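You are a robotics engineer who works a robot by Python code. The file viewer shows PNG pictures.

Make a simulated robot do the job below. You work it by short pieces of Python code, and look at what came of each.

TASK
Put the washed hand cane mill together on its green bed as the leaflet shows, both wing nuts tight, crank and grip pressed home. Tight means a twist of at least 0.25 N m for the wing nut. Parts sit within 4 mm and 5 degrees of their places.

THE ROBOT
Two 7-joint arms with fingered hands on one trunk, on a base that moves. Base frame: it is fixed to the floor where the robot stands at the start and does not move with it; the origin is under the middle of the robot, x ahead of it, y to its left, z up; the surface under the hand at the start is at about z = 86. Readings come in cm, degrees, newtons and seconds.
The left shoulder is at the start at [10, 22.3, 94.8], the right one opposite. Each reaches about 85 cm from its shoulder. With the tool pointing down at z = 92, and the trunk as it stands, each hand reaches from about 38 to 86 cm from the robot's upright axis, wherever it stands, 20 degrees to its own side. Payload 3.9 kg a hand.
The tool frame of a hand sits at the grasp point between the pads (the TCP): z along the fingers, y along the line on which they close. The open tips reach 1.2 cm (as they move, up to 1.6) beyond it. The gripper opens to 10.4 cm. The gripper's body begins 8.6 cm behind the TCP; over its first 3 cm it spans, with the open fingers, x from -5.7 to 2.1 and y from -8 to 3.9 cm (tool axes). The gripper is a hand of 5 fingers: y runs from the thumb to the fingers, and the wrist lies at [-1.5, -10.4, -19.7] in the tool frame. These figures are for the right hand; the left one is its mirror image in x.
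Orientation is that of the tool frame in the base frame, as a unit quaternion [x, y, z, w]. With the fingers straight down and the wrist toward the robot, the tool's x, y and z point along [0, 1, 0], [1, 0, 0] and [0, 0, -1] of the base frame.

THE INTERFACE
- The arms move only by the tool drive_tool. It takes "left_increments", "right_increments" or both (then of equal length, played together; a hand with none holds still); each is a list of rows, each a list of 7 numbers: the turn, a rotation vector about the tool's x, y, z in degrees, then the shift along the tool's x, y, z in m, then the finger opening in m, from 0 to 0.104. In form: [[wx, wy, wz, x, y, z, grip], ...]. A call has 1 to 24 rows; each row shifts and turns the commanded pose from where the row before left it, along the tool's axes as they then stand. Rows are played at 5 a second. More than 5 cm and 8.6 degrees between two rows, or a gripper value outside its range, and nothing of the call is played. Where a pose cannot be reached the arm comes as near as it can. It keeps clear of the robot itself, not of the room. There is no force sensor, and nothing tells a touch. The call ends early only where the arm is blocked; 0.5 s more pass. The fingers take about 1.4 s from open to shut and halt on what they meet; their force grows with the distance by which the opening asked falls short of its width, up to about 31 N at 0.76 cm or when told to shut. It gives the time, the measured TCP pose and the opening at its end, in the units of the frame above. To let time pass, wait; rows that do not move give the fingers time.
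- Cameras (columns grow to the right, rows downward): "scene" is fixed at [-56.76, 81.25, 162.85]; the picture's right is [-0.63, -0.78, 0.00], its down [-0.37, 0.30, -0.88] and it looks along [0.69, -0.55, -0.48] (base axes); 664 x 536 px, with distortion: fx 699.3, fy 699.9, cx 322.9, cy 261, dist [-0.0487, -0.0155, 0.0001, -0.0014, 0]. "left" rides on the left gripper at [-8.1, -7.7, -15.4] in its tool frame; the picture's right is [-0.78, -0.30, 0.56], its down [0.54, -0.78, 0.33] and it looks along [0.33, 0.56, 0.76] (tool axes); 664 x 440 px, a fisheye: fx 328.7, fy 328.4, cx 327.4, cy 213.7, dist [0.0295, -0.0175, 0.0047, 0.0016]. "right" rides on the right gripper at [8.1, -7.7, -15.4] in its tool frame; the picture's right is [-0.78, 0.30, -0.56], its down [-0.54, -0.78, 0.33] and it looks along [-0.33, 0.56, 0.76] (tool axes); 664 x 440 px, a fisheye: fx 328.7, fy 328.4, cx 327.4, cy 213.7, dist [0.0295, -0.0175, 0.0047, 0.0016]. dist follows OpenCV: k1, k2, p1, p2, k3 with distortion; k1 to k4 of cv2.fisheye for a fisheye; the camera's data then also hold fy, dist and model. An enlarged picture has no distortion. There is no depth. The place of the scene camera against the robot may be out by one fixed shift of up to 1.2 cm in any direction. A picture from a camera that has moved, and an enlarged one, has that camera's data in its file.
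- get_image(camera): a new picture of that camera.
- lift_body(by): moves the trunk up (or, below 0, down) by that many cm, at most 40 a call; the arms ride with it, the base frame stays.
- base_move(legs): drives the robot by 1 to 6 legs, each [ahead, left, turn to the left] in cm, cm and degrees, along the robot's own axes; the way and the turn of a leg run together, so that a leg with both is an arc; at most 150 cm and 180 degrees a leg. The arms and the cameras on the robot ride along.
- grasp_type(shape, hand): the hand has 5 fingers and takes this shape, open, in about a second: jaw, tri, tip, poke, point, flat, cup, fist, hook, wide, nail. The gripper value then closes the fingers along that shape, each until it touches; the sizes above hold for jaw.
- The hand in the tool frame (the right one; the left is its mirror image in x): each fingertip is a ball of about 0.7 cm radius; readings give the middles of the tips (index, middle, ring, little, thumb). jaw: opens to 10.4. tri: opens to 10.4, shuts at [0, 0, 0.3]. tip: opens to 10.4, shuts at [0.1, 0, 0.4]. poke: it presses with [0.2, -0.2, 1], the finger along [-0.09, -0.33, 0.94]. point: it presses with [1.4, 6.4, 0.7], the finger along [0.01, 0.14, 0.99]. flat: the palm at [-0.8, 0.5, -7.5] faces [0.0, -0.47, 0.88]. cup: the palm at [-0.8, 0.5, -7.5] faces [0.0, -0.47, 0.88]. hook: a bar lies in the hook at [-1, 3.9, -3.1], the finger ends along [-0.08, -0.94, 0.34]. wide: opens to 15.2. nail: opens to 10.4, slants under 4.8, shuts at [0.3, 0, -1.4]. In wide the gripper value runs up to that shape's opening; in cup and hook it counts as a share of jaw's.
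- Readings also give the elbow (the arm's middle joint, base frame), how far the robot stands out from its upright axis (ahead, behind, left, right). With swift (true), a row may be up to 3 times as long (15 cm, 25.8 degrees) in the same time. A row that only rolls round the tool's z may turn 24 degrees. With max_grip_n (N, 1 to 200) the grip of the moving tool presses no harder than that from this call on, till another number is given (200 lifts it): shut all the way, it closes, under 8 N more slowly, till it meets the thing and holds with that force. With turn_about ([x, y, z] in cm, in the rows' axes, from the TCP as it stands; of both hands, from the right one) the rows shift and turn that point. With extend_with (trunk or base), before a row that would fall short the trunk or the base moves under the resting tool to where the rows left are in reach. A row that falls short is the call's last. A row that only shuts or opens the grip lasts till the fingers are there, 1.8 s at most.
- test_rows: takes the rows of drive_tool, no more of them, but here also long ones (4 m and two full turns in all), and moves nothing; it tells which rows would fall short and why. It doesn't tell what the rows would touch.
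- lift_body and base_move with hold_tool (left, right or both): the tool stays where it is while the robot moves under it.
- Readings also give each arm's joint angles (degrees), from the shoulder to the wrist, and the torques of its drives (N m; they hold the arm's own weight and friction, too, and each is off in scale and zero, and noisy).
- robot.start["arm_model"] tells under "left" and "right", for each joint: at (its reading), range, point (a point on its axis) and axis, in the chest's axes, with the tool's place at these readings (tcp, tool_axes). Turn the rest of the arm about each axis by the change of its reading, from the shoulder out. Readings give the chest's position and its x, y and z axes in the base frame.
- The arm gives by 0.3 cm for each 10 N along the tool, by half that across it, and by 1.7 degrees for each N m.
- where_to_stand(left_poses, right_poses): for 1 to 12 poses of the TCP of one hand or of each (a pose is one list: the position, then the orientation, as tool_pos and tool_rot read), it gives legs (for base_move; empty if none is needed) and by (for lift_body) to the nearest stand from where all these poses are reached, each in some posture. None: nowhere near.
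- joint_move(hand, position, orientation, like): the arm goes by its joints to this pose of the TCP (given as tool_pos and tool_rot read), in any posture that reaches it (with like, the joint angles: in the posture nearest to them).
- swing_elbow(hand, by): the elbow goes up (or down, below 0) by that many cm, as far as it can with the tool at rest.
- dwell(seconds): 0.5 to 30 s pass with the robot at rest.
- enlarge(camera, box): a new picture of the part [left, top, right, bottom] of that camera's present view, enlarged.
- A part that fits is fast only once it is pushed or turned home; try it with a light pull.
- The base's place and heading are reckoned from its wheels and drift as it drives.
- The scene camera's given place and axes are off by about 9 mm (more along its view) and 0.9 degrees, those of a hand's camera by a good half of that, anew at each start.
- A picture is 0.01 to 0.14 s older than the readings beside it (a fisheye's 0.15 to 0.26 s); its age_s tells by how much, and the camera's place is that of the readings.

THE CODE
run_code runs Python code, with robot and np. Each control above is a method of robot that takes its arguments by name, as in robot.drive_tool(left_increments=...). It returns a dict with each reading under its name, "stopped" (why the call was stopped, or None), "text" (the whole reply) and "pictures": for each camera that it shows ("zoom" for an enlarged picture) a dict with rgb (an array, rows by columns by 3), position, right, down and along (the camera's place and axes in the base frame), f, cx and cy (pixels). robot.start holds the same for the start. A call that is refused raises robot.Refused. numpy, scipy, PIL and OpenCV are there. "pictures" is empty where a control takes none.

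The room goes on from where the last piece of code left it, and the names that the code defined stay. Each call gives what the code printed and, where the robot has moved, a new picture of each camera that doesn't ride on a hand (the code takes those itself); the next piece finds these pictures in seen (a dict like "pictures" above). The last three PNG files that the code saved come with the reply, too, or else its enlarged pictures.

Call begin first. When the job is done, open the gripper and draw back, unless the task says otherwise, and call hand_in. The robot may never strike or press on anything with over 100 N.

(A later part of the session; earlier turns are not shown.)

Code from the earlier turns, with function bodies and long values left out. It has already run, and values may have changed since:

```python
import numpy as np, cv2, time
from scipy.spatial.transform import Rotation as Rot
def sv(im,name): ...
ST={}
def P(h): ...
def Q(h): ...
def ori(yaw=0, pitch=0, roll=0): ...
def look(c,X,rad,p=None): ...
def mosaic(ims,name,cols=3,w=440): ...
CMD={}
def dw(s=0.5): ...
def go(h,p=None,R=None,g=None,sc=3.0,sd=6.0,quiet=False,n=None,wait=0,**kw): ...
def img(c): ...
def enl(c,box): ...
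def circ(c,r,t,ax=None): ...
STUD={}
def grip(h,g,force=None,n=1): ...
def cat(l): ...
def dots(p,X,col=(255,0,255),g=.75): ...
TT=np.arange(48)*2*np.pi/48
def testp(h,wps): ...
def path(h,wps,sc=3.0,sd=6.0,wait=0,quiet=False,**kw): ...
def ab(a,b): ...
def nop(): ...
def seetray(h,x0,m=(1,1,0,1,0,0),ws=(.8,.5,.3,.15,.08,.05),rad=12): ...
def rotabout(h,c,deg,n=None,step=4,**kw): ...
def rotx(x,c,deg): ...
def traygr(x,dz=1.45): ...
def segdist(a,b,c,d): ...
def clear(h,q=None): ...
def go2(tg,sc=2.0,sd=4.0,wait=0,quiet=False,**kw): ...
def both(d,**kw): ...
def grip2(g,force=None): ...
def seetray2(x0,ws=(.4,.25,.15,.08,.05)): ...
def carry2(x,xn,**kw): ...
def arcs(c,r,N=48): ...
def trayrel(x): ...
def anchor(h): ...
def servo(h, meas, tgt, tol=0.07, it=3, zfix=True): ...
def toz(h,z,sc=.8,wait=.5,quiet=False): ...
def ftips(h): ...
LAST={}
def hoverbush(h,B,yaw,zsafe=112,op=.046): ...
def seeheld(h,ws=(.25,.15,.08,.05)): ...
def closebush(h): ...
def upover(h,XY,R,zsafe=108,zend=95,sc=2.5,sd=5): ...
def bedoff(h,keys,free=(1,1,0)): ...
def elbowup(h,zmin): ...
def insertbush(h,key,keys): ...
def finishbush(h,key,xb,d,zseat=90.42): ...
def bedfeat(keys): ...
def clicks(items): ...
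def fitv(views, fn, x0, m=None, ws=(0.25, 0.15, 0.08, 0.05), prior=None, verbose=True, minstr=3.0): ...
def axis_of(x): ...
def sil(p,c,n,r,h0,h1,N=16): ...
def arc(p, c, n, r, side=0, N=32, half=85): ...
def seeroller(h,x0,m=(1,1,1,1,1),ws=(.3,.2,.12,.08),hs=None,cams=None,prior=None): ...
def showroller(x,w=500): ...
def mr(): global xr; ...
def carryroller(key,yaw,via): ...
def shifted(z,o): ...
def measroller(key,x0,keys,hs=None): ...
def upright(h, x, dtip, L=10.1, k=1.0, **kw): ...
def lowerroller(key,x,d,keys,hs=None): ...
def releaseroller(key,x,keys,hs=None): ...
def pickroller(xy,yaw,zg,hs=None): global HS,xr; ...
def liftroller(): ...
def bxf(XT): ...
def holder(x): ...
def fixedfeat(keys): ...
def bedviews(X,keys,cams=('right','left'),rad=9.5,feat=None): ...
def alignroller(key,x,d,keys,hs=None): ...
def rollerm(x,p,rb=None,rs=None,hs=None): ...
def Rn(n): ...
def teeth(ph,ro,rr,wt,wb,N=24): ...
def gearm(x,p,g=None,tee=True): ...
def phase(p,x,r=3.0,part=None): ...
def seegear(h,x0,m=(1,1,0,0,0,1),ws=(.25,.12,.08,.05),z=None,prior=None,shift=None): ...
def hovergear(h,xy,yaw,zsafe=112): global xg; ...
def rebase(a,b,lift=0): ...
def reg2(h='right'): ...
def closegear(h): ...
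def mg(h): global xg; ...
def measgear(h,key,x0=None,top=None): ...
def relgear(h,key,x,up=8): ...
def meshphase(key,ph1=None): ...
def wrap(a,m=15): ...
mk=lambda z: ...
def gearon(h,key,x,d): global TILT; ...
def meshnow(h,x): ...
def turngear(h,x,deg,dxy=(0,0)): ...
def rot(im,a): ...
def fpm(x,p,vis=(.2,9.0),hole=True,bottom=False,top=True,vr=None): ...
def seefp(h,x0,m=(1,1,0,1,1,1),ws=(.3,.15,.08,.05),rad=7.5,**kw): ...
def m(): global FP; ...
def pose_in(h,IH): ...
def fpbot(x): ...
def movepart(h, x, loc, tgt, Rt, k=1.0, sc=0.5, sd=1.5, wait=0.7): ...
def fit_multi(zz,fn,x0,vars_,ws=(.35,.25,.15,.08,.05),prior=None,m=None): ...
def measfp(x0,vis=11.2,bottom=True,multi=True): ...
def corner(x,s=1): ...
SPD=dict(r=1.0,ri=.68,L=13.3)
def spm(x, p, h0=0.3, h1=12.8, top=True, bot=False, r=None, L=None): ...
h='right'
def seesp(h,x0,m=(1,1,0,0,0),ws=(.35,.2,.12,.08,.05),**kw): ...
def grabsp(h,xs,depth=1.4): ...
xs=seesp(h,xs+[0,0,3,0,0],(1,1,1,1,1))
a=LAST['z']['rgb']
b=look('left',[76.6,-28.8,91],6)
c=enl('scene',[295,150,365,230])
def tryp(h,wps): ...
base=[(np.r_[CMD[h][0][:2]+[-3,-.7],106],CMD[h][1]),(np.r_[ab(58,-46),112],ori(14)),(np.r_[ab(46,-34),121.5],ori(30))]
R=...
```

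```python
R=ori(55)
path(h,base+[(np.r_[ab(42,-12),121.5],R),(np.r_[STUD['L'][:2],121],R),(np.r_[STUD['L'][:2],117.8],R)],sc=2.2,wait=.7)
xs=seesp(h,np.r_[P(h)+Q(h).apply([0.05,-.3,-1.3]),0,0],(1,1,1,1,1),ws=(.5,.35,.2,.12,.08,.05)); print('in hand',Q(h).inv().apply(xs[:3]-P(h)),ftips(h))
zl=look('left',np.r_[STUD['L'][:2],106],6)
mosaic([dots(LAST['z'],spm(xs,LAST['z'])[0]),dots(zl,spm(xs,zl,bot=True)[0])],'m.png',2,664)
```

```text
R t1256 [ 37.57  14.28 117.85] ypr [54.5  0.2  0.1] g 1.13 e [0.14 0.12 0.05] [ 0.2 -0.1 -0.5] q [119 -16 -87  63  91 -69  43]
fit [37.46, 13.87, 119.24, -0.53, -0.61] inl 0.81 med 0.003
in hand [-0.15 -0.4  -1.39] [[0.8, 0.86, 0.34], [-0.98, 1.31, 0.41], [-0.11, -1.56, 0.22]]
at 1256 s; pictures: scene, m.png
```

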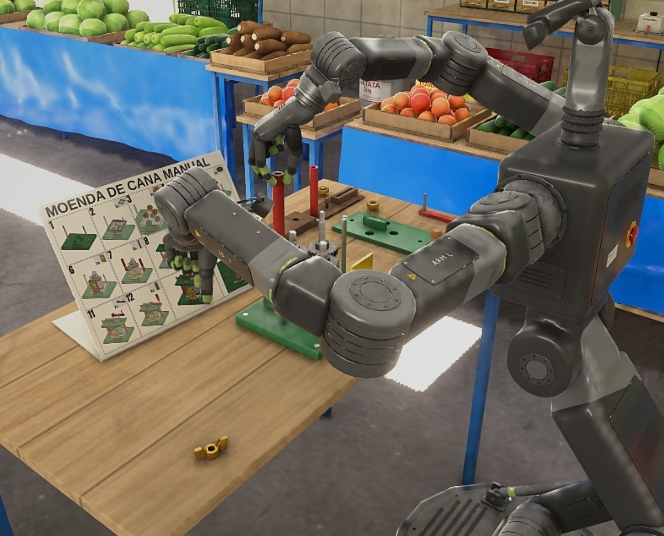

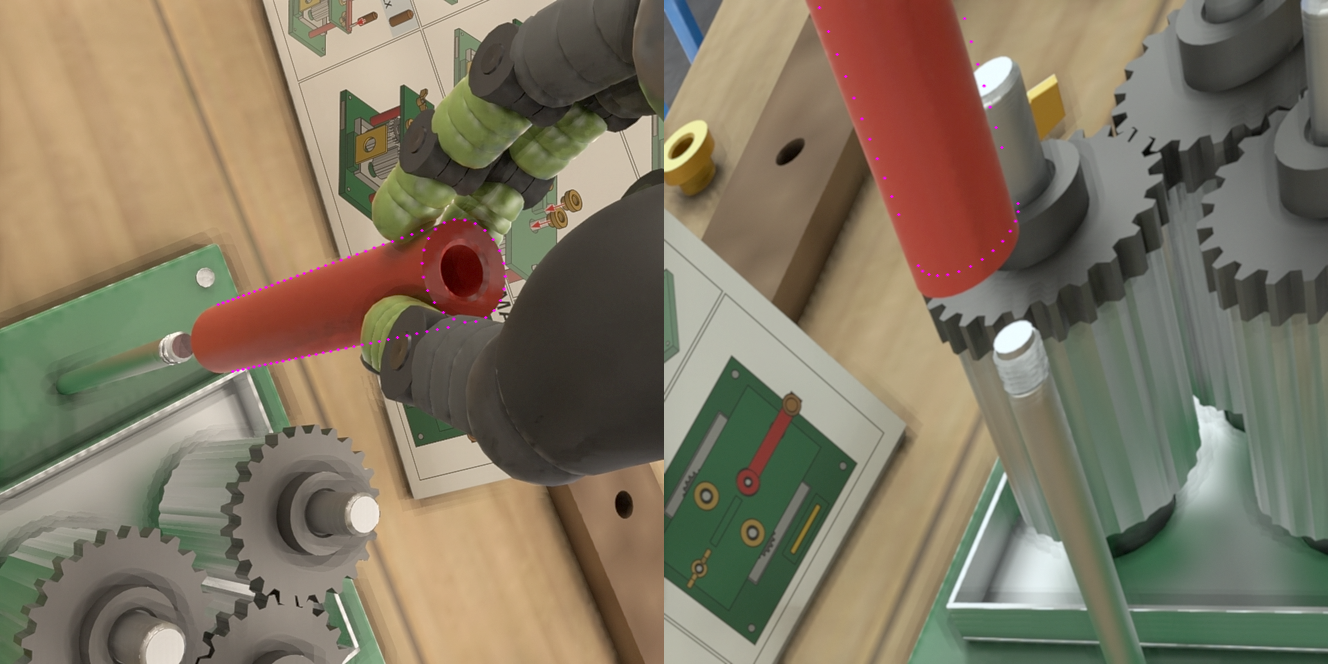

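```python
zr=look(h,np.r_[STUD['L'][:2],108],8); 
def stm(x,p,h0=1.3,h1=12,top=True,r=.45,rt=.36):
    c=np.array(x[:3]); n=np.array([0,0,1.]); 
    if len(x)>3: r,rt=x[3],x[4]
    l=[sil(p,c,n,r,-h1,-h0,30)]
    if top: l.append(circ(c,rt,TT[::3]))
    return cat(l)
xt=fitv([zr,zl],stm,np.r_[STUD['L'][:2],103.6,.46,.36],ws=(.3,.2,.1,.06,.04),prior=[.3,.3,.3,.1,.1])
xq=fitv([zr,zl],lambda x,p:spm(x,p,bot=True,L=x[5]),np.r_[xs,13.3],ws=(.4,.25,.15,.08,.05),prior=[.3,.3,.3,2,2,.5])
print(xq[:3]-axis_of(xq)*xq[5]-xt[:3])
mosaic([dots(z,np.vstack([spm(xq,z,bot=True,L=xq[5])[0],stm(xt,z)[0]])) for z in (zr,zl)],'m.png',2,664)
```

```text
fit [37.23, 14.09, 103.49, 0.48, 0.4] inl 0.78 med 0.007
fit [37.47, 13.87, 119.22, -1.15, -0.65, 13.79] inl 0.44 med 0.007
[ 0.52 -0.07  1.94]
at 1256 s; pictures: m.png
```

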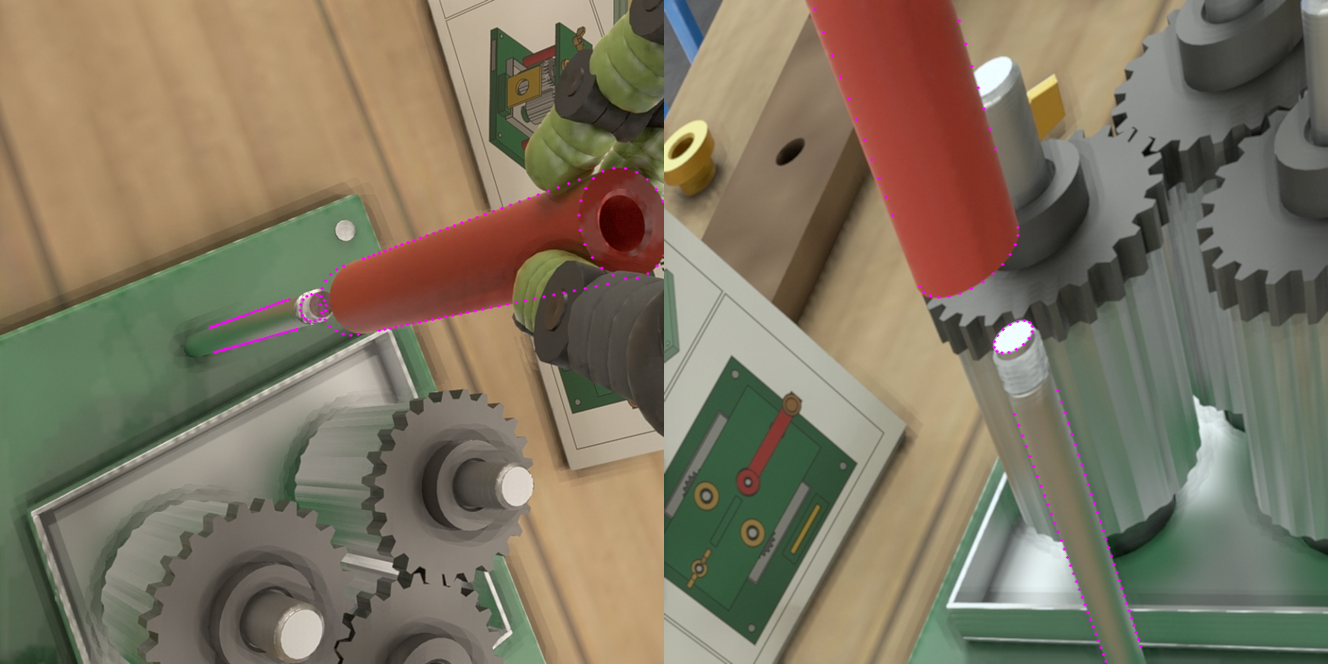

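```python
STOP=103.55
def studviews(key,rad=6,zc=105,top=True,h0=1.3,cams=('right','left'),h1=12):
    out=[]; c0=np.r_[STUD[key][:2],STOP]
    for c in cams:
        z=look(c,np.r_[STUD[key][:2],zc],rad)
        x=fitv([z],lambda x,p:stm(x,p,r=.475,rt=.39,top=top,h0=h0,h1=h1),c0,ws=(.35,.2,.1,.06,.04),prior=[.2,.2,.2],verbose=False); print('  ',c,'off',(x-c0).round(2),round(fitv.inl,2))
        out.append(shifted(z,x-c0))
    return out
def spb(x,p,hl=9):
    c=np.array(x[:3]); n=axis_of(x); return cat([sil(p,c,n,1.0,.3,hl,30),arc(p,c,n,1.0,-1,24)])
def meassp(key,x0,top=True):
    zz=studviews(key,top=top); LAST['zz']=zz
    x=fitv(zz,spb,x0,ws=(.4,.25,.15,.08,.05),prior=[.4,.4,.4,2,2]); c0=np.r_[STUD[key][:2],STOP]
    print('  bottom rel',(x[:3]-c0).round(2)); mosaic([dots(z,np.vstack([spb(x,z)[0],stm(c0,z,r=.475,rt=.39)[0]])) for z in zz],'m.png',2,664); return x
xb=meassp('L',np.r_[xq[:3]-axis_of(xq)*13.6,xq[3:5]])
```

```text
right off [ 0.05 -0.05  0.04] 0.84
   left off [-0.26 -0.02  0.01] 1.0
fit [37.93, 14.12, 105.51, -1.02, -0.63] inl 0.47 med 0.006
  bottom rel [ 0.5  -0.04  1.96]
at 1256 s; pictures: m.png
```

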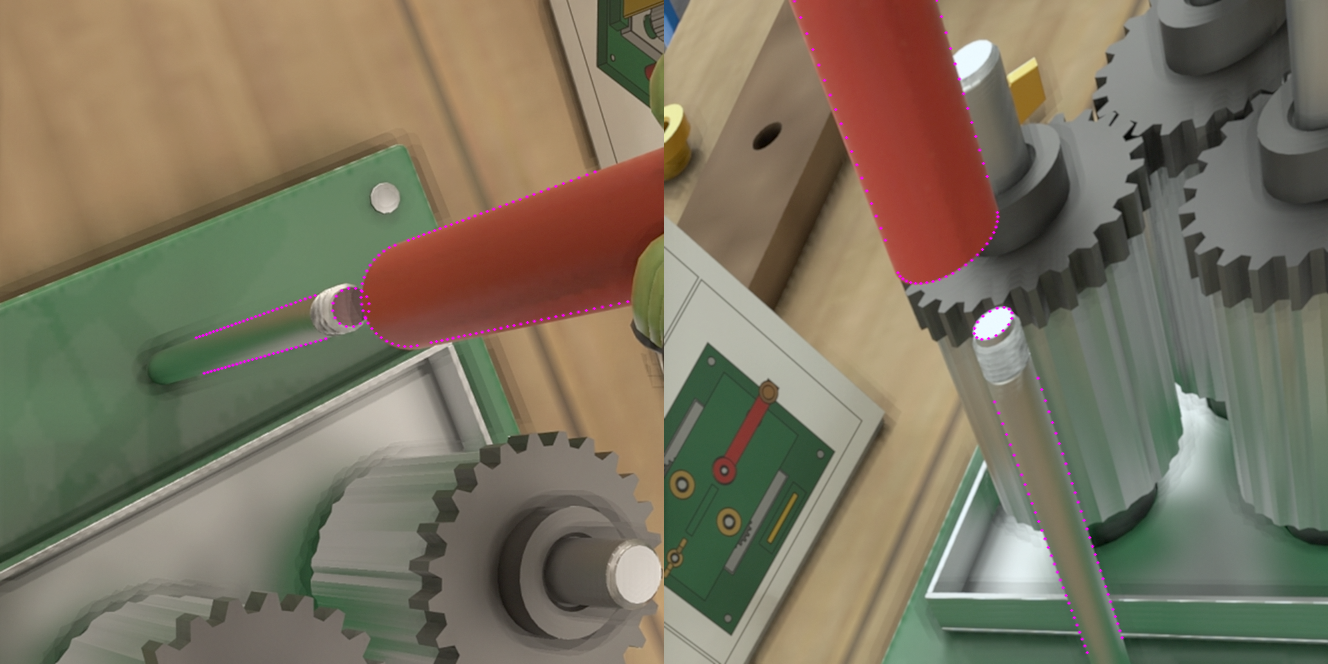

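```python
def movetube(h,x,tgt,k=1.,sc=.3,sd=1.,wait=.8):
    n=axis_of(x); D=Rot.from_rotvec(k*np.cross(n,[0,0,1])); c=x[:3]
    go(h,D.apply(CMD[h][0]-c)+tgt,D*CMD[h][1],sc=sc,sd=sd,wait=wait,quiet=True); n2=D.apply(n)
    return np.r_[tgt,np.degrees(np.arctan(n2[:2]/n2[2]))]
def alignsp(h,key,xb,gap=.3,it=4,tol=.09):
    c0=np.r_[STUD[key][:2],STOP]
    xb=movetube(h,xb,c0+[0,0,gap+.2]); xb=meassp(key,xb,top=False)
    for i in range(it):
        e=xb[:2]-c0[:2]
        if np.linalg.norm(e)<tol: break
        xb=movetube(h,xb,np.r_[c0[:2]+.25*e,STOP+gap],k=0,sc=.12); xb=meassp(key,xb,top=False)
    return xb
def meassp(key,x0,top=True):
    c0=np.r_[STUD[key][:2],STOP]; zz=studviews(key,top=top,cams=('right',),h0=1.3 if top else 4)+studviews(key,top=x0[2]>STOP+.8,cams=('left',),h0=max(1.3,STOP-x0[2]+1.5),h1=13); LAST['zz']=zz
    x=fitv(zz,spb,x0,ws=(.4,.25,.15,.08,.05),prior=[.4,.4,.4,2,2])
    print('  bottom rel',(x[:3]-c0).round(2)); mosaic([dots(z,np.vstack([spb(x,z)[0],stm(c0,z,r=.475,rt=.39)[0]])) for z in zz],'m.png',2,664); return x
xb=alignsp(h,'L',xb); print(ftips(h))
```

```text
right off [ 0.04 -0.13 -0.  ] 0.83
   left off [-0.25 -0.03 -0.  ] 0.93
fit [37.45, 14.19, 104.08, -0.41, -0.12] inl 0.45 med 0.007
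  bottom rel [0.02 0.03 0.53]
[[0.72, 0.81, 0.35], [-0.93, 1.38, 0.41], [-0.18, -1.59, 0.26]]
at 1258 s; pictures: scene, m.png
```

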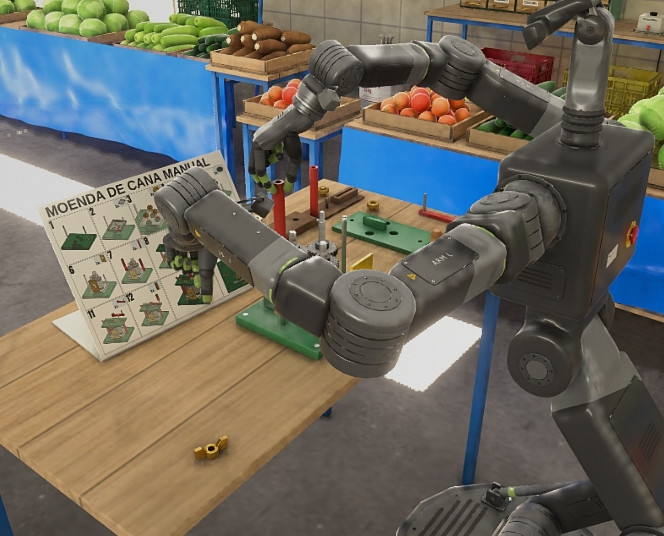

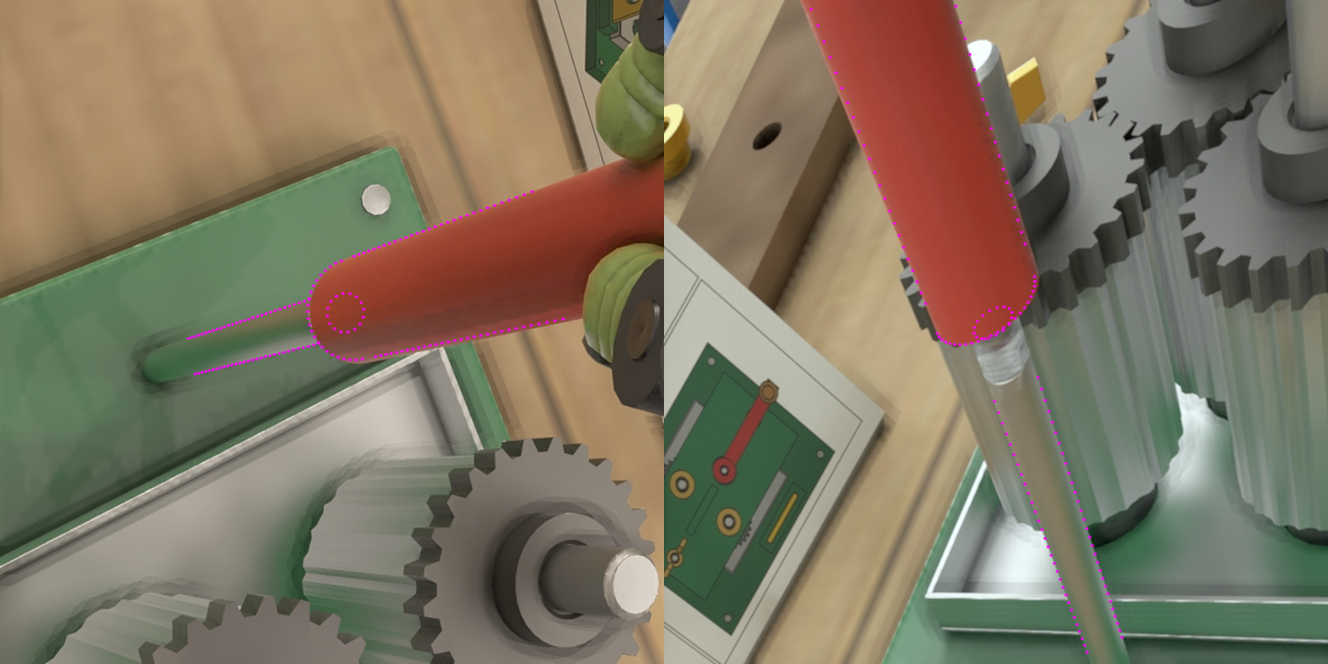

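```python
go(h,CMD[h][0]+[0,0,-1.3],sc=.15,wait=.6); xb[2]-=1.3; xb=meassp('L',xb,top=False); print(ftips(h))
```

```text
R t1261 [ 37.28  14.31 115.2 ] ypr [55.1 -1.   0.5] g 1.2 e [ 0.13 -0.04  0.15] [ 0.1 -0.   0.1] q [118 -16 -89  65  91 -67  44]
   right off [-0.03 -0.04  0.  ] 0.9
   left off [-0.25 -0.03 -0.  ] 0.97
fit [37.46, 14.21, 102.82, 0.52, -0.1] inl 0.62 med 0.010
  bottom rel [ 0.03  0.05 -0.73]
[[0.72, 0.81, 0.35], [-0.91, 1.32, 0.36], [-0.02, -1.55, 0.32]]
at 1261 s; pictures: scene, m.png
```

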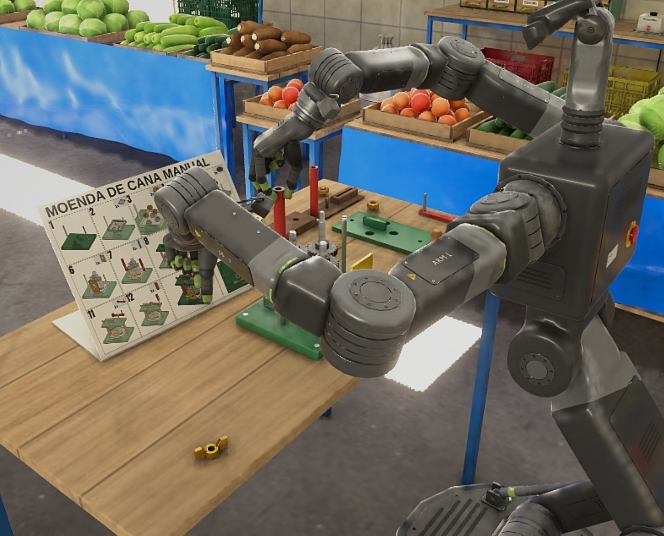

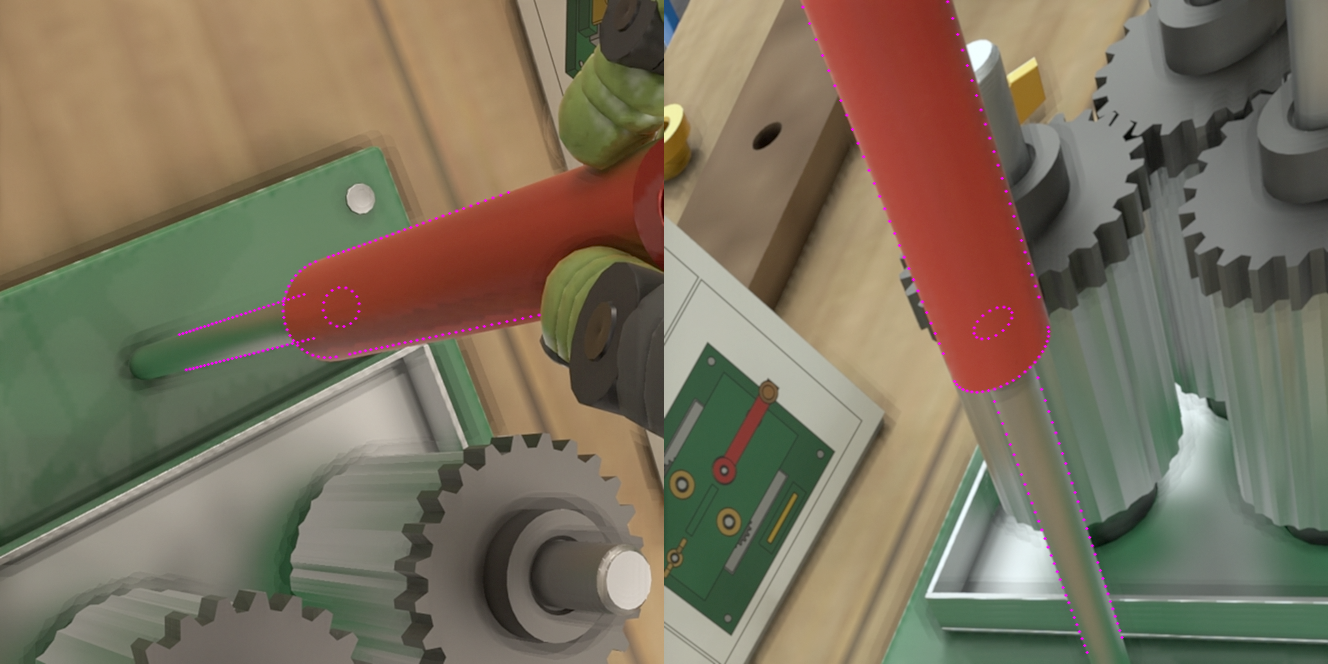

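```python
def slidedown(h,key,dist,steps=(2,3,3,3,2.5)):
    p0=P(h).copy(); done=0; IH=None
    xs=seesp(h,np.r_[P(h)+Q(h).apply([-.1,-.35,-1.4]),0,0],(1,1,1,1,1),ws=(.5,.35,.2,.12,.08,.05)); IH0=Q(h).inv().apply(xs[:3]-P(h)); print(IH0)
    for s in list(steps)+[99]:
        s=min(s,dist-done)
        if s<=.01: break
        go(h,CMD[h][0]+np.r_[(p0[:2]-P(h)[:2])*.5,-s],sc=.4 if done+s<dist-.01 else .2,wait=.5); done+=s
        xs=seesp(h,np.r_[P(h)+Q(h).apply(IH0),0,0],(1,1,1,1,1)); IH=Q(h).inv().apply(xs[:3]-P(h)); print('   in hand',IH)
        if P(h)[2]-CMD[h][0][2]>.45 or IH[2]<IH0[2]-.5: print('LAG'); break
    sv(dots(LAST['z'],spm(xs,LAST['z'])[0]),'m.png'); return xs
xs=slidedown(h,'L',xb[2]-88.15); print(clear(h))
```

```text
fit [37.05, 14.06, 116.76, 0.52, -0.15] inl 0.88 med 0.005
[ 0.06 -0.37 -1.55]
R t1263 [ 37.13  14.37 113.22] ypr [55.1 -1.   0.5] g 1.2 e [-0.01  0.03  0.17] [ 0.1 -0.   0.1] q [116 -15 -91  67  89 -66  46]
fit [36.92, 14.02, 114.66, 0.42, -0.23] inl 0.85 med 0.004
   in hand [-0.01 -0.43 -1.43]
R t1265 [ 37.25  14.42 110.25] ypr [55.1 -1.   0.5] g 1.15 e [0.03 0.11 0.2 ] [ 0.1 -0.   0.1] q [113 -15 -93  69  86 -63  49]
fit [37.02, 13.99, 111.67, 0.3, -0.01] inl 0.82 med 0.002
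   in hand [-0.04 -0.51 -1.41]
R t1268 [ 37.3   14.42 107.38] ypr [55.1 -1.   0.5] g 1.28 e [0.07 0.16 0.33] [ 0.1 -0.   0.1] q [110 -15 -94  71  82 -62  51]
fit [37.09, 14.06, 108.8, 1.27, -0.23] inl 0.82 med 0.001
   in hand [-0.02 -0.43 -1.41]
R t1270 [ 37.14  14.33 104.4 ] ypr [55.2 -0.9  0.6] g 1.35 e [-0.08  0.13  0.35] [ 0.2 -0.   0.2] q [104 -14 -94  73  76 -62  53]
fit [37.01, 13.89, 105.93, 0.94, -0.33] inl 0.81 med 0.001
   in hand [-0.13 -0.46 -1.52]
R t1272 [ 37.18  14.35 101.83] ypr [55.1 -1.   0.5] g 1.18 e [-0.11  0.16  0.28] [ 0.1 -0.   0.1] q [100 -14 -93  74  71 -63  54]
fit [36.88, 13.99, 103.25, 0.6, 0.21] inl 0.82 med 0.002
   in hand [ 0.06 -0.49 -1.41]
R t1274 [ 37.23  14.27 100.41] ypr [55.3 -0.9  0.6] g 1.18 e [-0.11  0.1   0.04] [ 0.2 -0.   0.3] q [ 98 -14 -94  74  69 -62  54]
fit [37.01, 13.97, 102.04, 0.43, 0.1] inl 0.82 med 0.003
   in hand [ 0.04 -0.4  -1.63]
({'L': [14.5, 8.6, 11.3], 'R': [14.0, 14.6, 17.3]}, 'elbow z 122')
at 1274 s; pictures: scene, m.png
```

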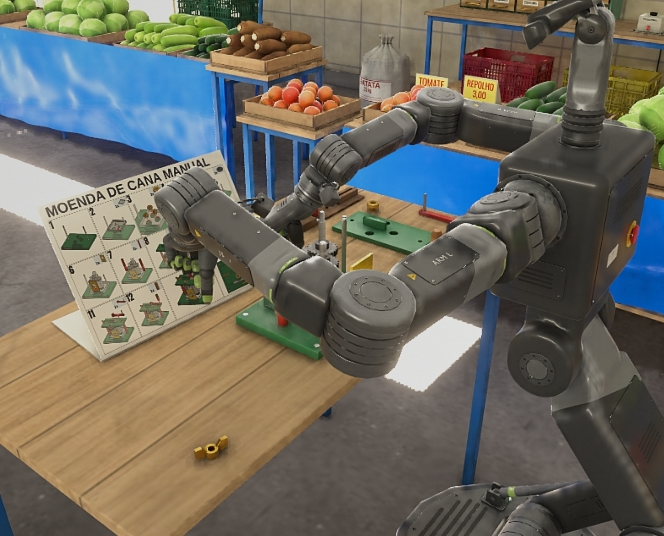

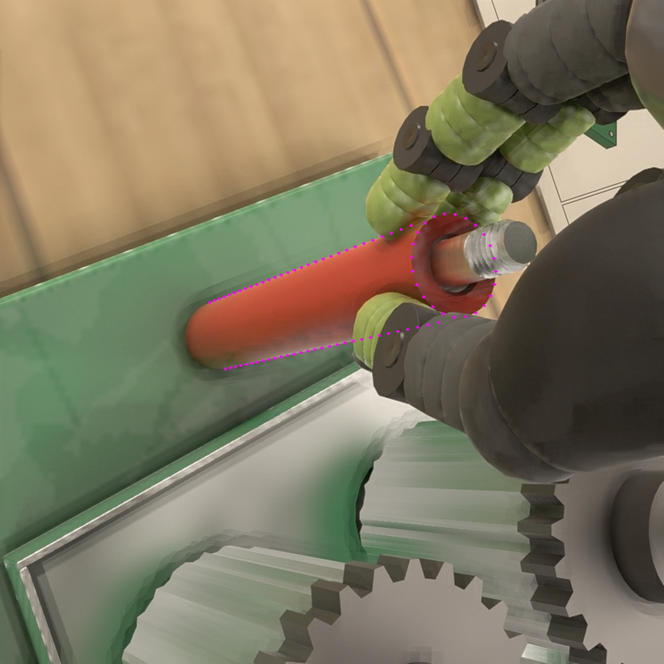

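```python
grip(h,.036,force=200); dw(); go(h,CMD[h][0]+[0,0,7],sc=1.2,wait=.6)
zz=bedviews(np.r_[STUD['L'][:2],96],(),rad=9)
xx=fitv(zz,lambda x,p:spm(x,p,bot=True,L=x[5]),np.r_[STUD['L'][:2],101.7,0,0,13.7],ws=(.4,.25,.15,.08,.05),prior=[.3,.3,.3,2,2,.5])
a=[dots(z,spm(xx,z,bot=True,L=xx[5])[0]) for z in zz]
S=np.array([75.3,-23.6,100.75]); R=ori(10); grip(h,.040)
path(h,[(np.r_[CMD[h][0][:2],113],ori(55)),(np.r_[ab(42,-14),113],ori(50)),(np.r_[ab(55,-36),111],ori(14)),(np.r_[S[:2],108],R),(np.r_[S[:2],103.2],R)],sc=2.5,wait=.6)
xs=seesp(h,np.r_[S,0,0],(1,1,1,1,1),ws=(.6,.35,.2,.12,.08,.05)); print(Q(h).inv().apply(xs[:3]-P(h))); mosaic(a+[dots(LAST['z'],spm(xs,LAST['z'])[0])],'m.png',3,500)
```

```text
R t1279 [ 37.25  14.38 107.66] ypr [55.1 -1.   0.5] g 3.74 e [-0.09  0.21  0.29] [ 0.1 -0.   0.1] q [104 -15 -87  71  75 -68  50]
   right bed off [ 0.06 -0.    0.3 ] 0.25
   left bed off [-0.14 -0.13 -0.04] 0.30
fit [37.48, 14.2, 101.77, 0.26, 0.08, 13.72] inl 0.45 med 0.015
R t1289 [ 75.34 -23.3  103.26] ypr [10.1 -0.1 -0.1] g 4.06 e [0.04 0.3  0.06] [-0.1  0.1  0.1] q [ 98  23 -94  52  74 -62  38]
fit [75.42, -23.39, 100.75, 0.34, -0.16] inl 0.99 med 0.003
[-0.1   0.06  2.51]
at 1289 s; pictures: scene, m.png
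```

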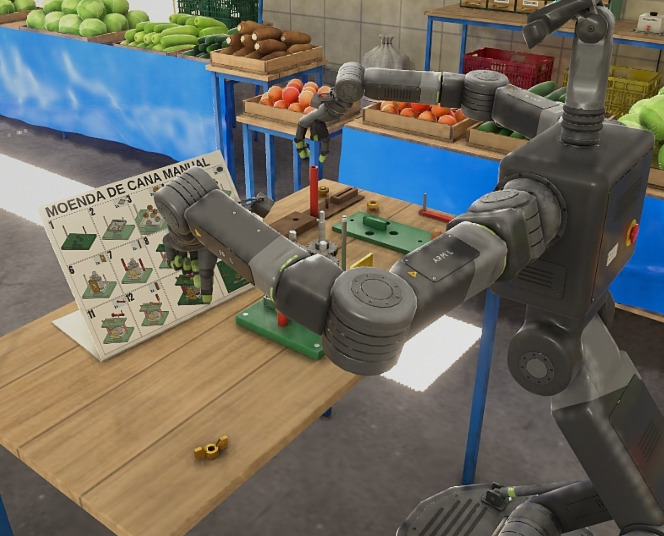

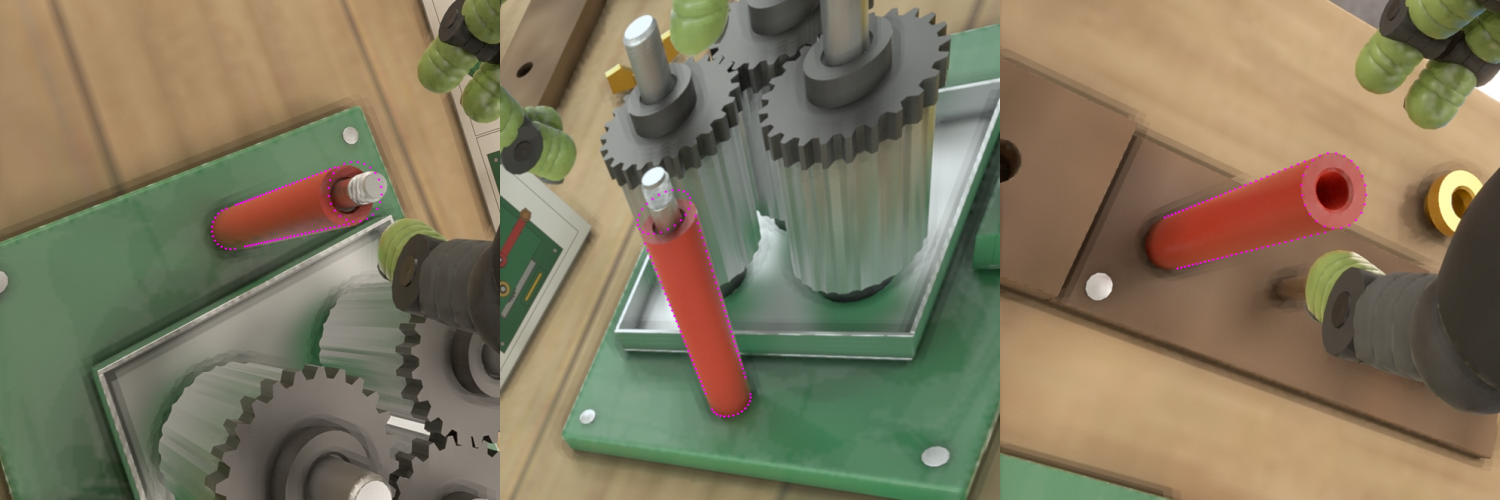

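```python
xx=fitv(zz,lambda x,p:spm(x,p,bot=True,L=x[5],r=x[6]),np.r_[STUD['L'][:2],101.1,0,0,13.1,1.0],ws=(.4,.25,.15,.08,.05),prior=[.3,.3,.3,2,2,.5,.1]); SPL=xx.copy()
xs[2]=100.72; xs=grabsp(h,xs); grip(h,.007,force=10); dw()
go(h,CMD[h][0]+[0,0,2],sc=.5,wait=.5); xs=seesp(h,xs+[0,0,2,0,0],(1,1,1,1,1)); print('in hand',Q(h).inv().apply(xs[:3]-P(h)),ftips(h))
go(h,CMD[h][0]+[0.1,0,3.5],sc=.6,wait=.5); xs=seesp(h,xs+[0,0,3.5,0,0],(1,1,1,1,1)); print('in hand',Q(h).inv().apply(xs[:3]-P(h)),ftips(h))
mosaic([dots(LAST['z'],spm(xs,LAST['z'])[0]),enl('scene',[285,150,355,230])['rgb']],'m.png',2,500)
```

```text
fit [37.44, 14.15, 101.19, -0.05, 0.03, 13.15, 1.05] inl 0.87 med 0.005
R t1293 [ 75.18 -23.64  99.62] ypr [10.1 -0.1 -0.1] g 4.06 e [-0.18  0.04  0.43] [-0.1  0.1  0.1] q [ 94  24 -94  54  71 -58  40]
fit [75.42, -23.26, 100.72, 0.34, -0.16] inl 0.96 med 0.006
  servo [0.33 0.25]
fit [75.32, -23.32, 100.72, 0.34, -0.16] inl 0.96 med 0.004
  servo [ 0.01 -0.05]
1.57 [[0.83, 1.14, 0.2], [-0.92, 1.4, 0.36], [0.09, -1.49, 0.23]]
fit [75.02, -23.38, 100.7, -0.85, -0.28] inl 0.85 med 0.003
in hand [ 0.01 -0.3  -1.24]
R t1300 [ 75.39 -23.39 101.38] ypr [10.1 -0.1 -0.1] g 1.54 e [-0.14 -0.04  0.19] [-0.1  0.1  0.1] q [ 97  23 -96  52  74 -60  39]
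fit [75.09, -23.48, 102.6, -0.42, -0.7] inl 0.87 med 0.004
in hand [-0.04 -0.31 -1.22] [[0.82, 1.05, 0.31], [-0.92, 1.4, 0.36], [0.0, -1.55, 0.23]]
R t1302 [ 75.49 -23.27 104.98] ypr [10.1 -0.1 -0.1] g 1.54 e [-0.14  0.08  0.29] [-0.1  0.1  0.1] q [100  22 -94  51  75 -63  36]
fit [75.4, -23.53, 106.14, 0.95, 0.07] inl 0.87 med 0.005
in hand [-0.24 -0.14 -1.16] [[0.82, 1.05, 0.31], [-0.9, 1.54, 0.45], [0.0, -1.55, 0.23]]
at 1302 s; pictures: scene, m.png
```

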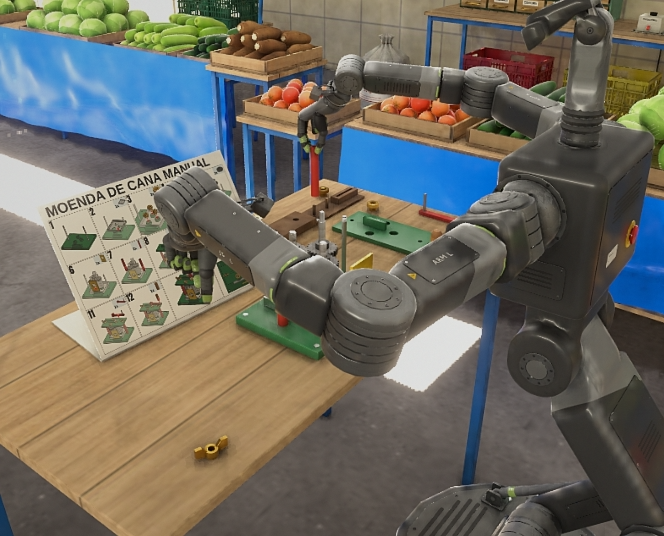

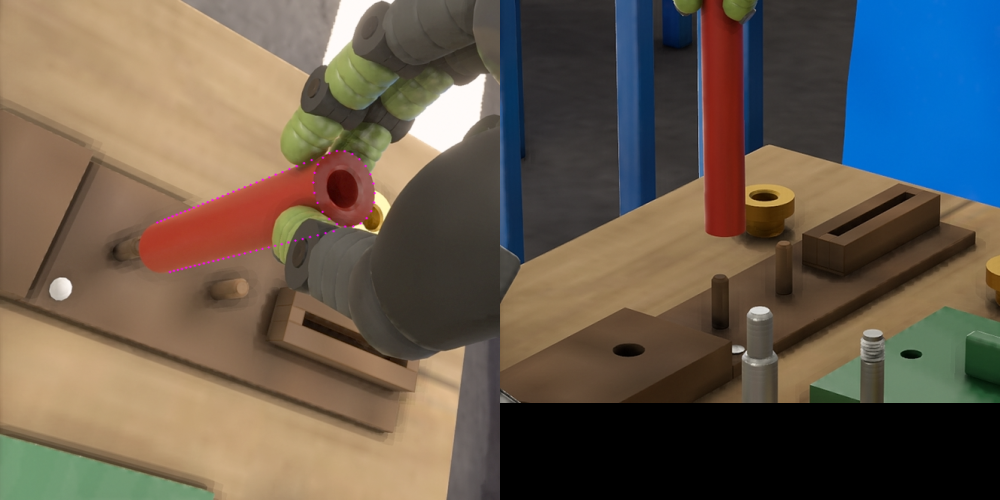

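```python
SPD.update(r=1.05,L=13.15)
def spb(x,p,hl=9):
    c=np.array(x[:3]); n=axis_of(x); return cat([sil(p,c,n,1.05,.3,hl,30),arc(p,c,n,1.05,-1,24)])
path('left',[(np.r_[ab(38,25),109],ori(-25)),(np.r_[ab(43,12),109],ori(-28))],wait=.5)
R=ori(50)
path(h,[(np.r_[CMD[h][0][:2]+[-3,-.7],107],CMD[h][1]),(np.r_[ab(58,-40),113],ori(14)),(np.r_[ab(45,-28),120],ori(35)),(np.r_[STUD['R'][:2],120],R),(np.r_[STUD['R'][:2],118],R)],sc=2.2,wait=.7)
xs=seesp(h,np.r_[P(h)+Q(h).apply([-.1,-.1,-.5]),0,0],(1,1,1,1,1),ws=(.5,.35,.2,.12,.08,.05)); print('in hand',Q(h).inv().apply(xs[:3]-P(h)),ftips(h))
xb=meassp('R',np.r_[xs[:3]-axis_of(xs)*13.15,xs[3:5]])
```

```text
L t1305 [ 38.68  22.05 109.24] ypr [-28.1   0.2  -0.3] g 3.76 e [-0.12 -0.04  0.24] [-0.4 -0.1 -0.1] q [ 75  72 -52 102  98 -77 -12]
R t1313 [ 42.25  -4.89 118.28] ypr [49.7  0.  -0.1] g 1.47 e [-0.03  0.32  0.28] [-0.  -0.1 -0.3] q [115  18 -83 100  87 -75  50]
fit [42.69, -5.28, 118.66, -0.08, -0.65] inl 0.87 med 0.002
in hand [-0.59 -0.01 -0.38] [[0.82, 1.05, 0.31], [-0.94, 1.35, 0.4], [0.01, -1.5, 0.19]]
   right off [-0.03 -0.16 -0.06] 0.92
   left off [ 0.01  0.06 -0.02] 0.79
fit [42.51, -4.99, 105.68, 0.15, -0.68] inl 0.60 med 0.003
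  bottom rel [0.23 0.22 2.13]
at 1313 s; pictures: scene, m.png
```

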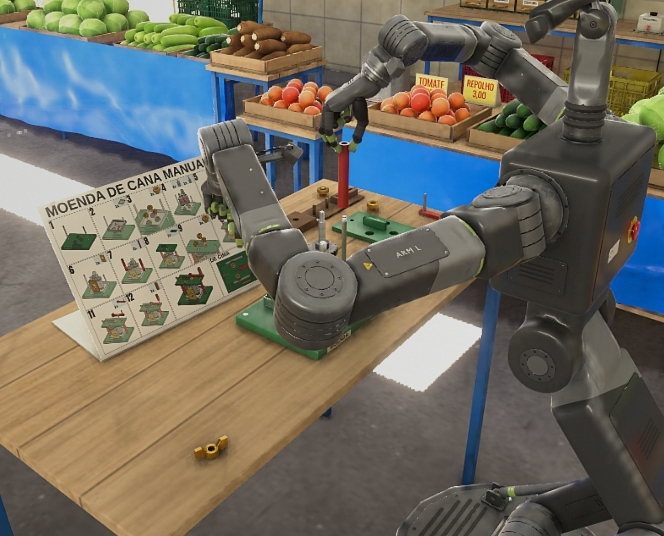

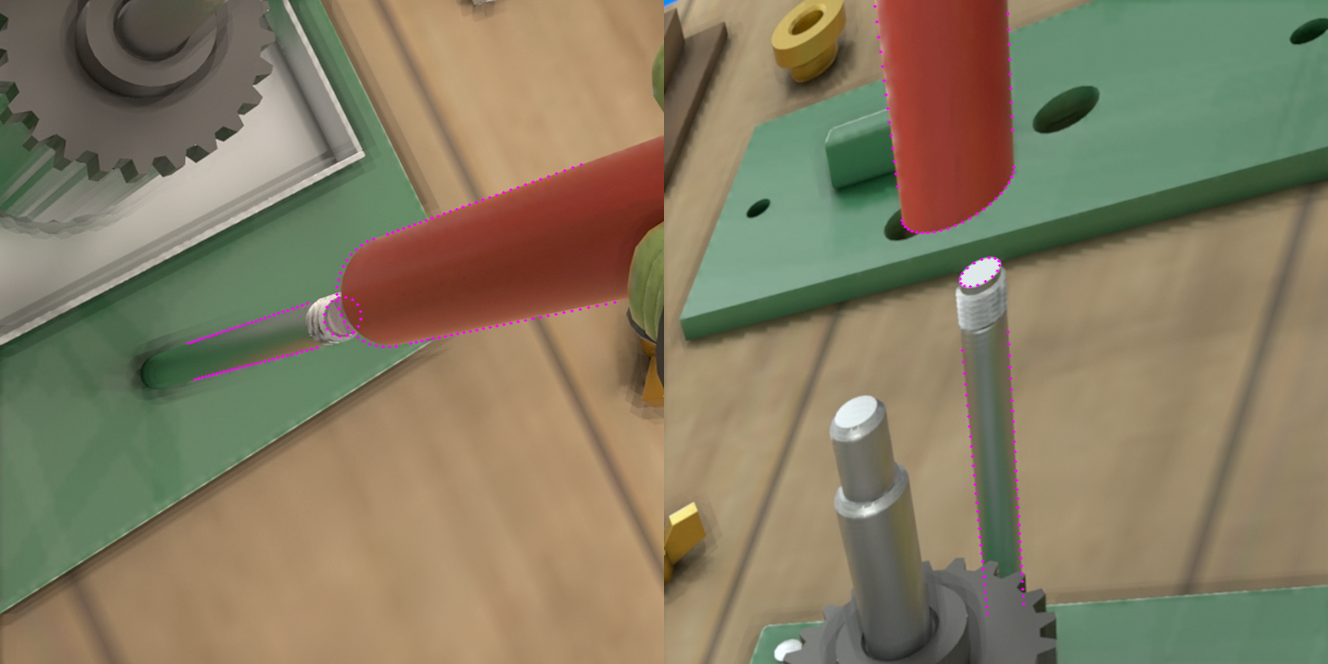

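```python
xb=alignsp(h,'R',xb); print(ftips(h))
e=xb[:3]-np.r_[STUD['R'][:2],STOP]
if np.linalg.norm(e[:2])<.1:
    go(h,CMD[h][0]+[0,0,-e[2]-.7],sc=.15,wait=.6); xb[2]=STOP-.7; xb=meassp('R',xb,top=False); print(ftips(h))
```

```text
right off [-0.09 -0.06 -0.  ] 1.0
   left off [ 0.02  0.04 -0.  ] 0.73
fit [42.21, -5.44, 103.91, 0.19, 0.17] inl 0.82 med 0.008
  bottom rel [-0.07 -0.22  0.36]
   right off [ 0.04 -0.08 -0.  ] 1.0
   left off [ 0.03  0.03 -0.  ] 0.73
fit [42.31, -5.21, 103.85, 0.3, 0.17] inl 0.74 med 0.007
  bottom rel [0.03 0.01 0.3 ]
[[0.82, 1.05, 0.31], [-0.94, 1.35, 0.4], [0.01, -1.5, 0.19]]
R t1319 [ 42.07  -4.96 115.66] ypr [49.7 -0.7 -0.5] g 1.47 e [-0.    0.16  0.36] [-0.1  0.2 -0.3] q [113  18 -85 102  84 -74  52]
   right off [ 0.01 -0.03 -0.  ] 1.0
   left off [0.03 0.03 0.  ] 0.72
fit [42.28, -5.28, 102.9, 0.34, 0.05] inl 0.76 med 0.006
  bottom rel [-0.   -0.06 -0.65]
[[0.82, 1.05, 0.31], [-0.94, 1.35, 0.4], [0.01, -1.5, 0.19]]
at 1319 s; pictures: scene, m.png
```

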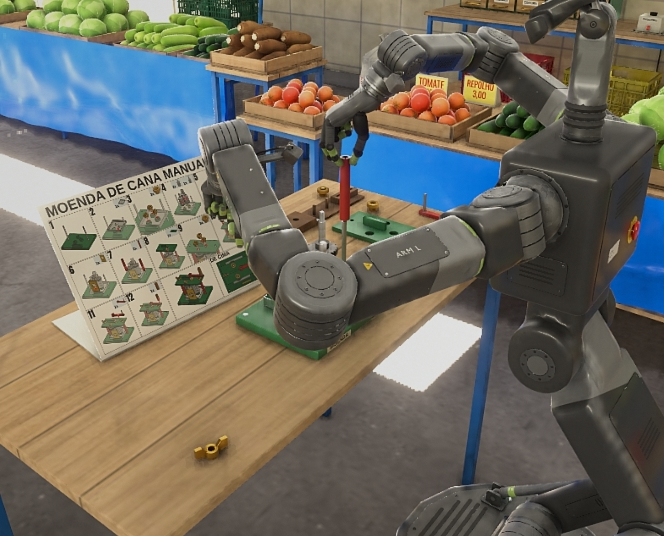

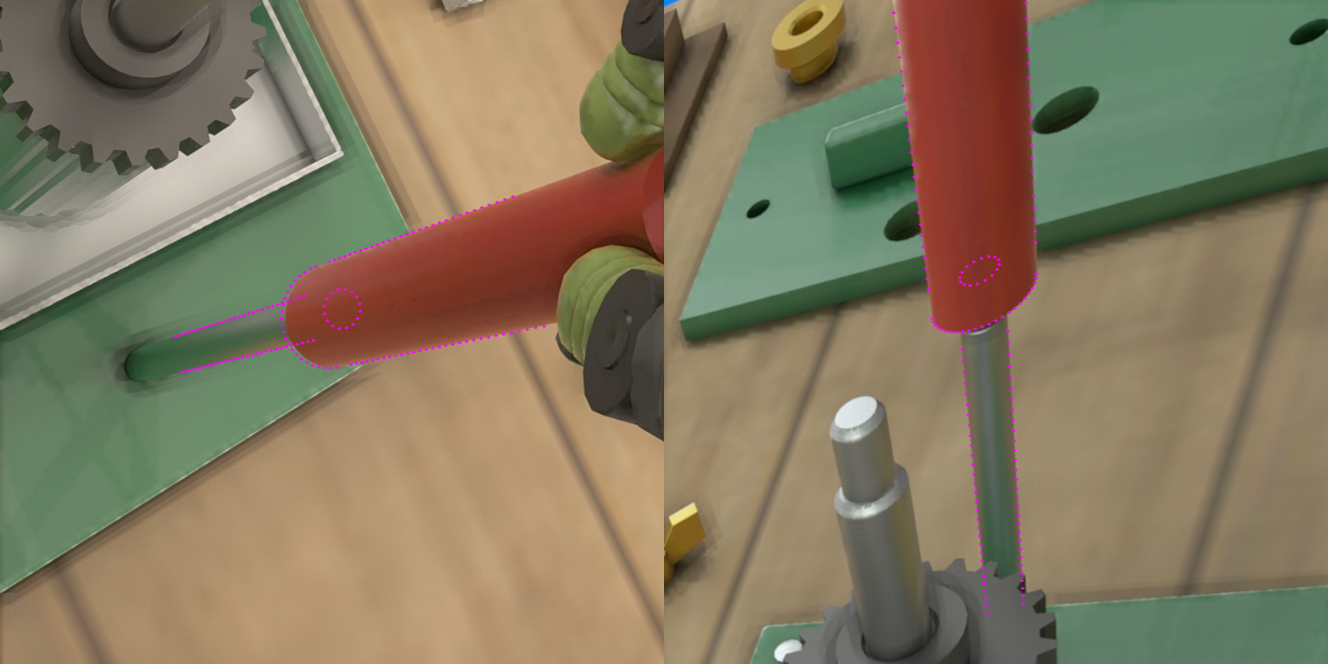

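```python
def slidedown(h,key,dist,steps=(2,3,3,3,2.5),ih=(-.5,0,-.45)):
    p0=P(h).copy(); done=0; e0=P(h)[2]-CMD[h][0][2]
    xs=seesp(h,np.r_[P(h)+Q(h).apply(ih),0,0],(1,1,1,1,1),ws=(.5,.35,.2,.12,.08,.05)); IH0=Q(h).inv().apply(xs[:3]-P(h)); print(IH0)
    for s in list(steps)+[99]:
        s=min(s,dist-done)
        if s<=.01: break
        go(h,CMD[h][0]+np.r_[(p0[:2]-P(h)[:2])*.5,-s],sc=.4 if done+s<dist-.01 else .2,wait=.5); done+=s
        xs=seesp(h,np.r_[P(h)+Q(h).apply(IH0),0,0],(1,1,1,1,1)); IH=Q(h).inv().apply(xs[:3]-P(h)); print('   in hand',IH)
        if P(h)[2]-CMD[h][0][2]-e0>.4 or IH[2]<IH0[2]-.5: print('LAG'); return xs,False
    return xs,True
xs,ok=slidedown(h,'R',xb[2]-88.15)
if ok:
    grip(h,.036,force=200); dw(); go(h,CMD[h][0]+[0,0,9],sc=1.2,wait=.6)
    zz=bedviews(np.r_[STUD['R'][:2],96],(),rad=9)
    xx=fitv(zz,lambda x,p:spm(x,p,bot=True),np.r_[STUD['R'][:2],101.2,0,0],ws=(.4,.25,.15,.08,.05),prior=[.3,.3,.3,2,2])
    mosaic([dots(z,spm(xx,z,bot=True)[0]) for z in zz],'m.png',2,600)
else: sv(LAST['z']['rgb'],'m.png')
```

```text
fit [42.45, -5.29, 116.07, 0.01, 0.11] inl 0.86 med 0.003
[-0.51 -0.   -0.41]
R t1321 [ 42.09  -4.97 113.51] ypr [49.7 -0.7 -0.5] g 1.48 e [0.02 0.15 0.21] [-0.1  0.2 -0.3] q [111  18 -86 104  82 -73  54]
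fit [42.39, -5.28, 113.84, -0.38, 0.07] inl 0.81 med 0.004
   in hand [-0.43 -0.04 -0.33]
R t1324 [ 42.14  -5.11 110.57] ypr [49.7 -0.7 -0.5] g 1.35 e [0.08 0.01 0.27] [-0.1  0.2 -0.3] q [110  19 -89 106  79 -70  56]
fit [42.57, -5.47, 110.99, 1.07, -1.06] inl 0.82 med 0.004
   in hand [-0.56  0.   -0.42]
R t1326 [ 42.09  -4.96 107.52] ypr [49.7 -0.7 -0.5] g 1.49 e [0.06 0.08 0.22] [-0.1  0.2 -0.3] q [107  19 -91 108  74 -69  58]
fit [42.49, -5.31, 107.94, 0.56, 0.23] inl 0.83 med 0.004
   in hand [-0.54 -0.01 -0.41]
R t1328 [ 42.02  -5.01 104.73] ypr [49.7 -0.7 -0.5] g 1.5 e [0.   0.03 0.43] [-0.1  0.2 -0.3] q [104  19 -93 109  70 -67  60]
fit [42.36, -5.37, 105.01, -0.01, 0.26] inl 0.83 med 0.004
   in hand [-0.49 -0.05 -0.28]
R t1331 [ 42.03  -4.84 102.1 ] ypr [49.7 -0.7 -0.5] g 1.56 e [-0.01  0.18  0.3 ] [-0.1  0.2 -0.3] q [101  19 -96 109  66 -65  62]
fit [42.52, -5.27, 102.66, -0.01, -0.33] inl 0.83 med 0.003
   in hand [-0.65 -0.02 -0.55]
R t1333 [ 42.08  -5.1  100.88] ypr [49.8 -0.6 -0.6] g 1.43 e [ 0.02 -0.02  0.33] [-0.2  0.1 -0.2] q [100  19 -96 110  64 -64  63]
fit [42.48, -5.31, 101.3, -0.08, -0.01] inl 0.81 med 0.005
   in hand [-0.44  0.1  -0.41]
R t1338 [ 41.96  -4.96 109.79] ypr [49.7 -0.7 -0.5] g 3.6 e [-0.1   0.12  0.24] [-0.1  0.2 -0.3] q [109  19 -89 107  77 -70  57]
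   right bed off [ 0.01 -0.15  0.1 ] 0.36
   left bed off [0.   0.11 0.12] 0.31
fit [42.3, -5.19, 101.21, -0.17, 0.09] inl 0.58 med 0.012
at 1338 s; pictures: scene, m.png
```

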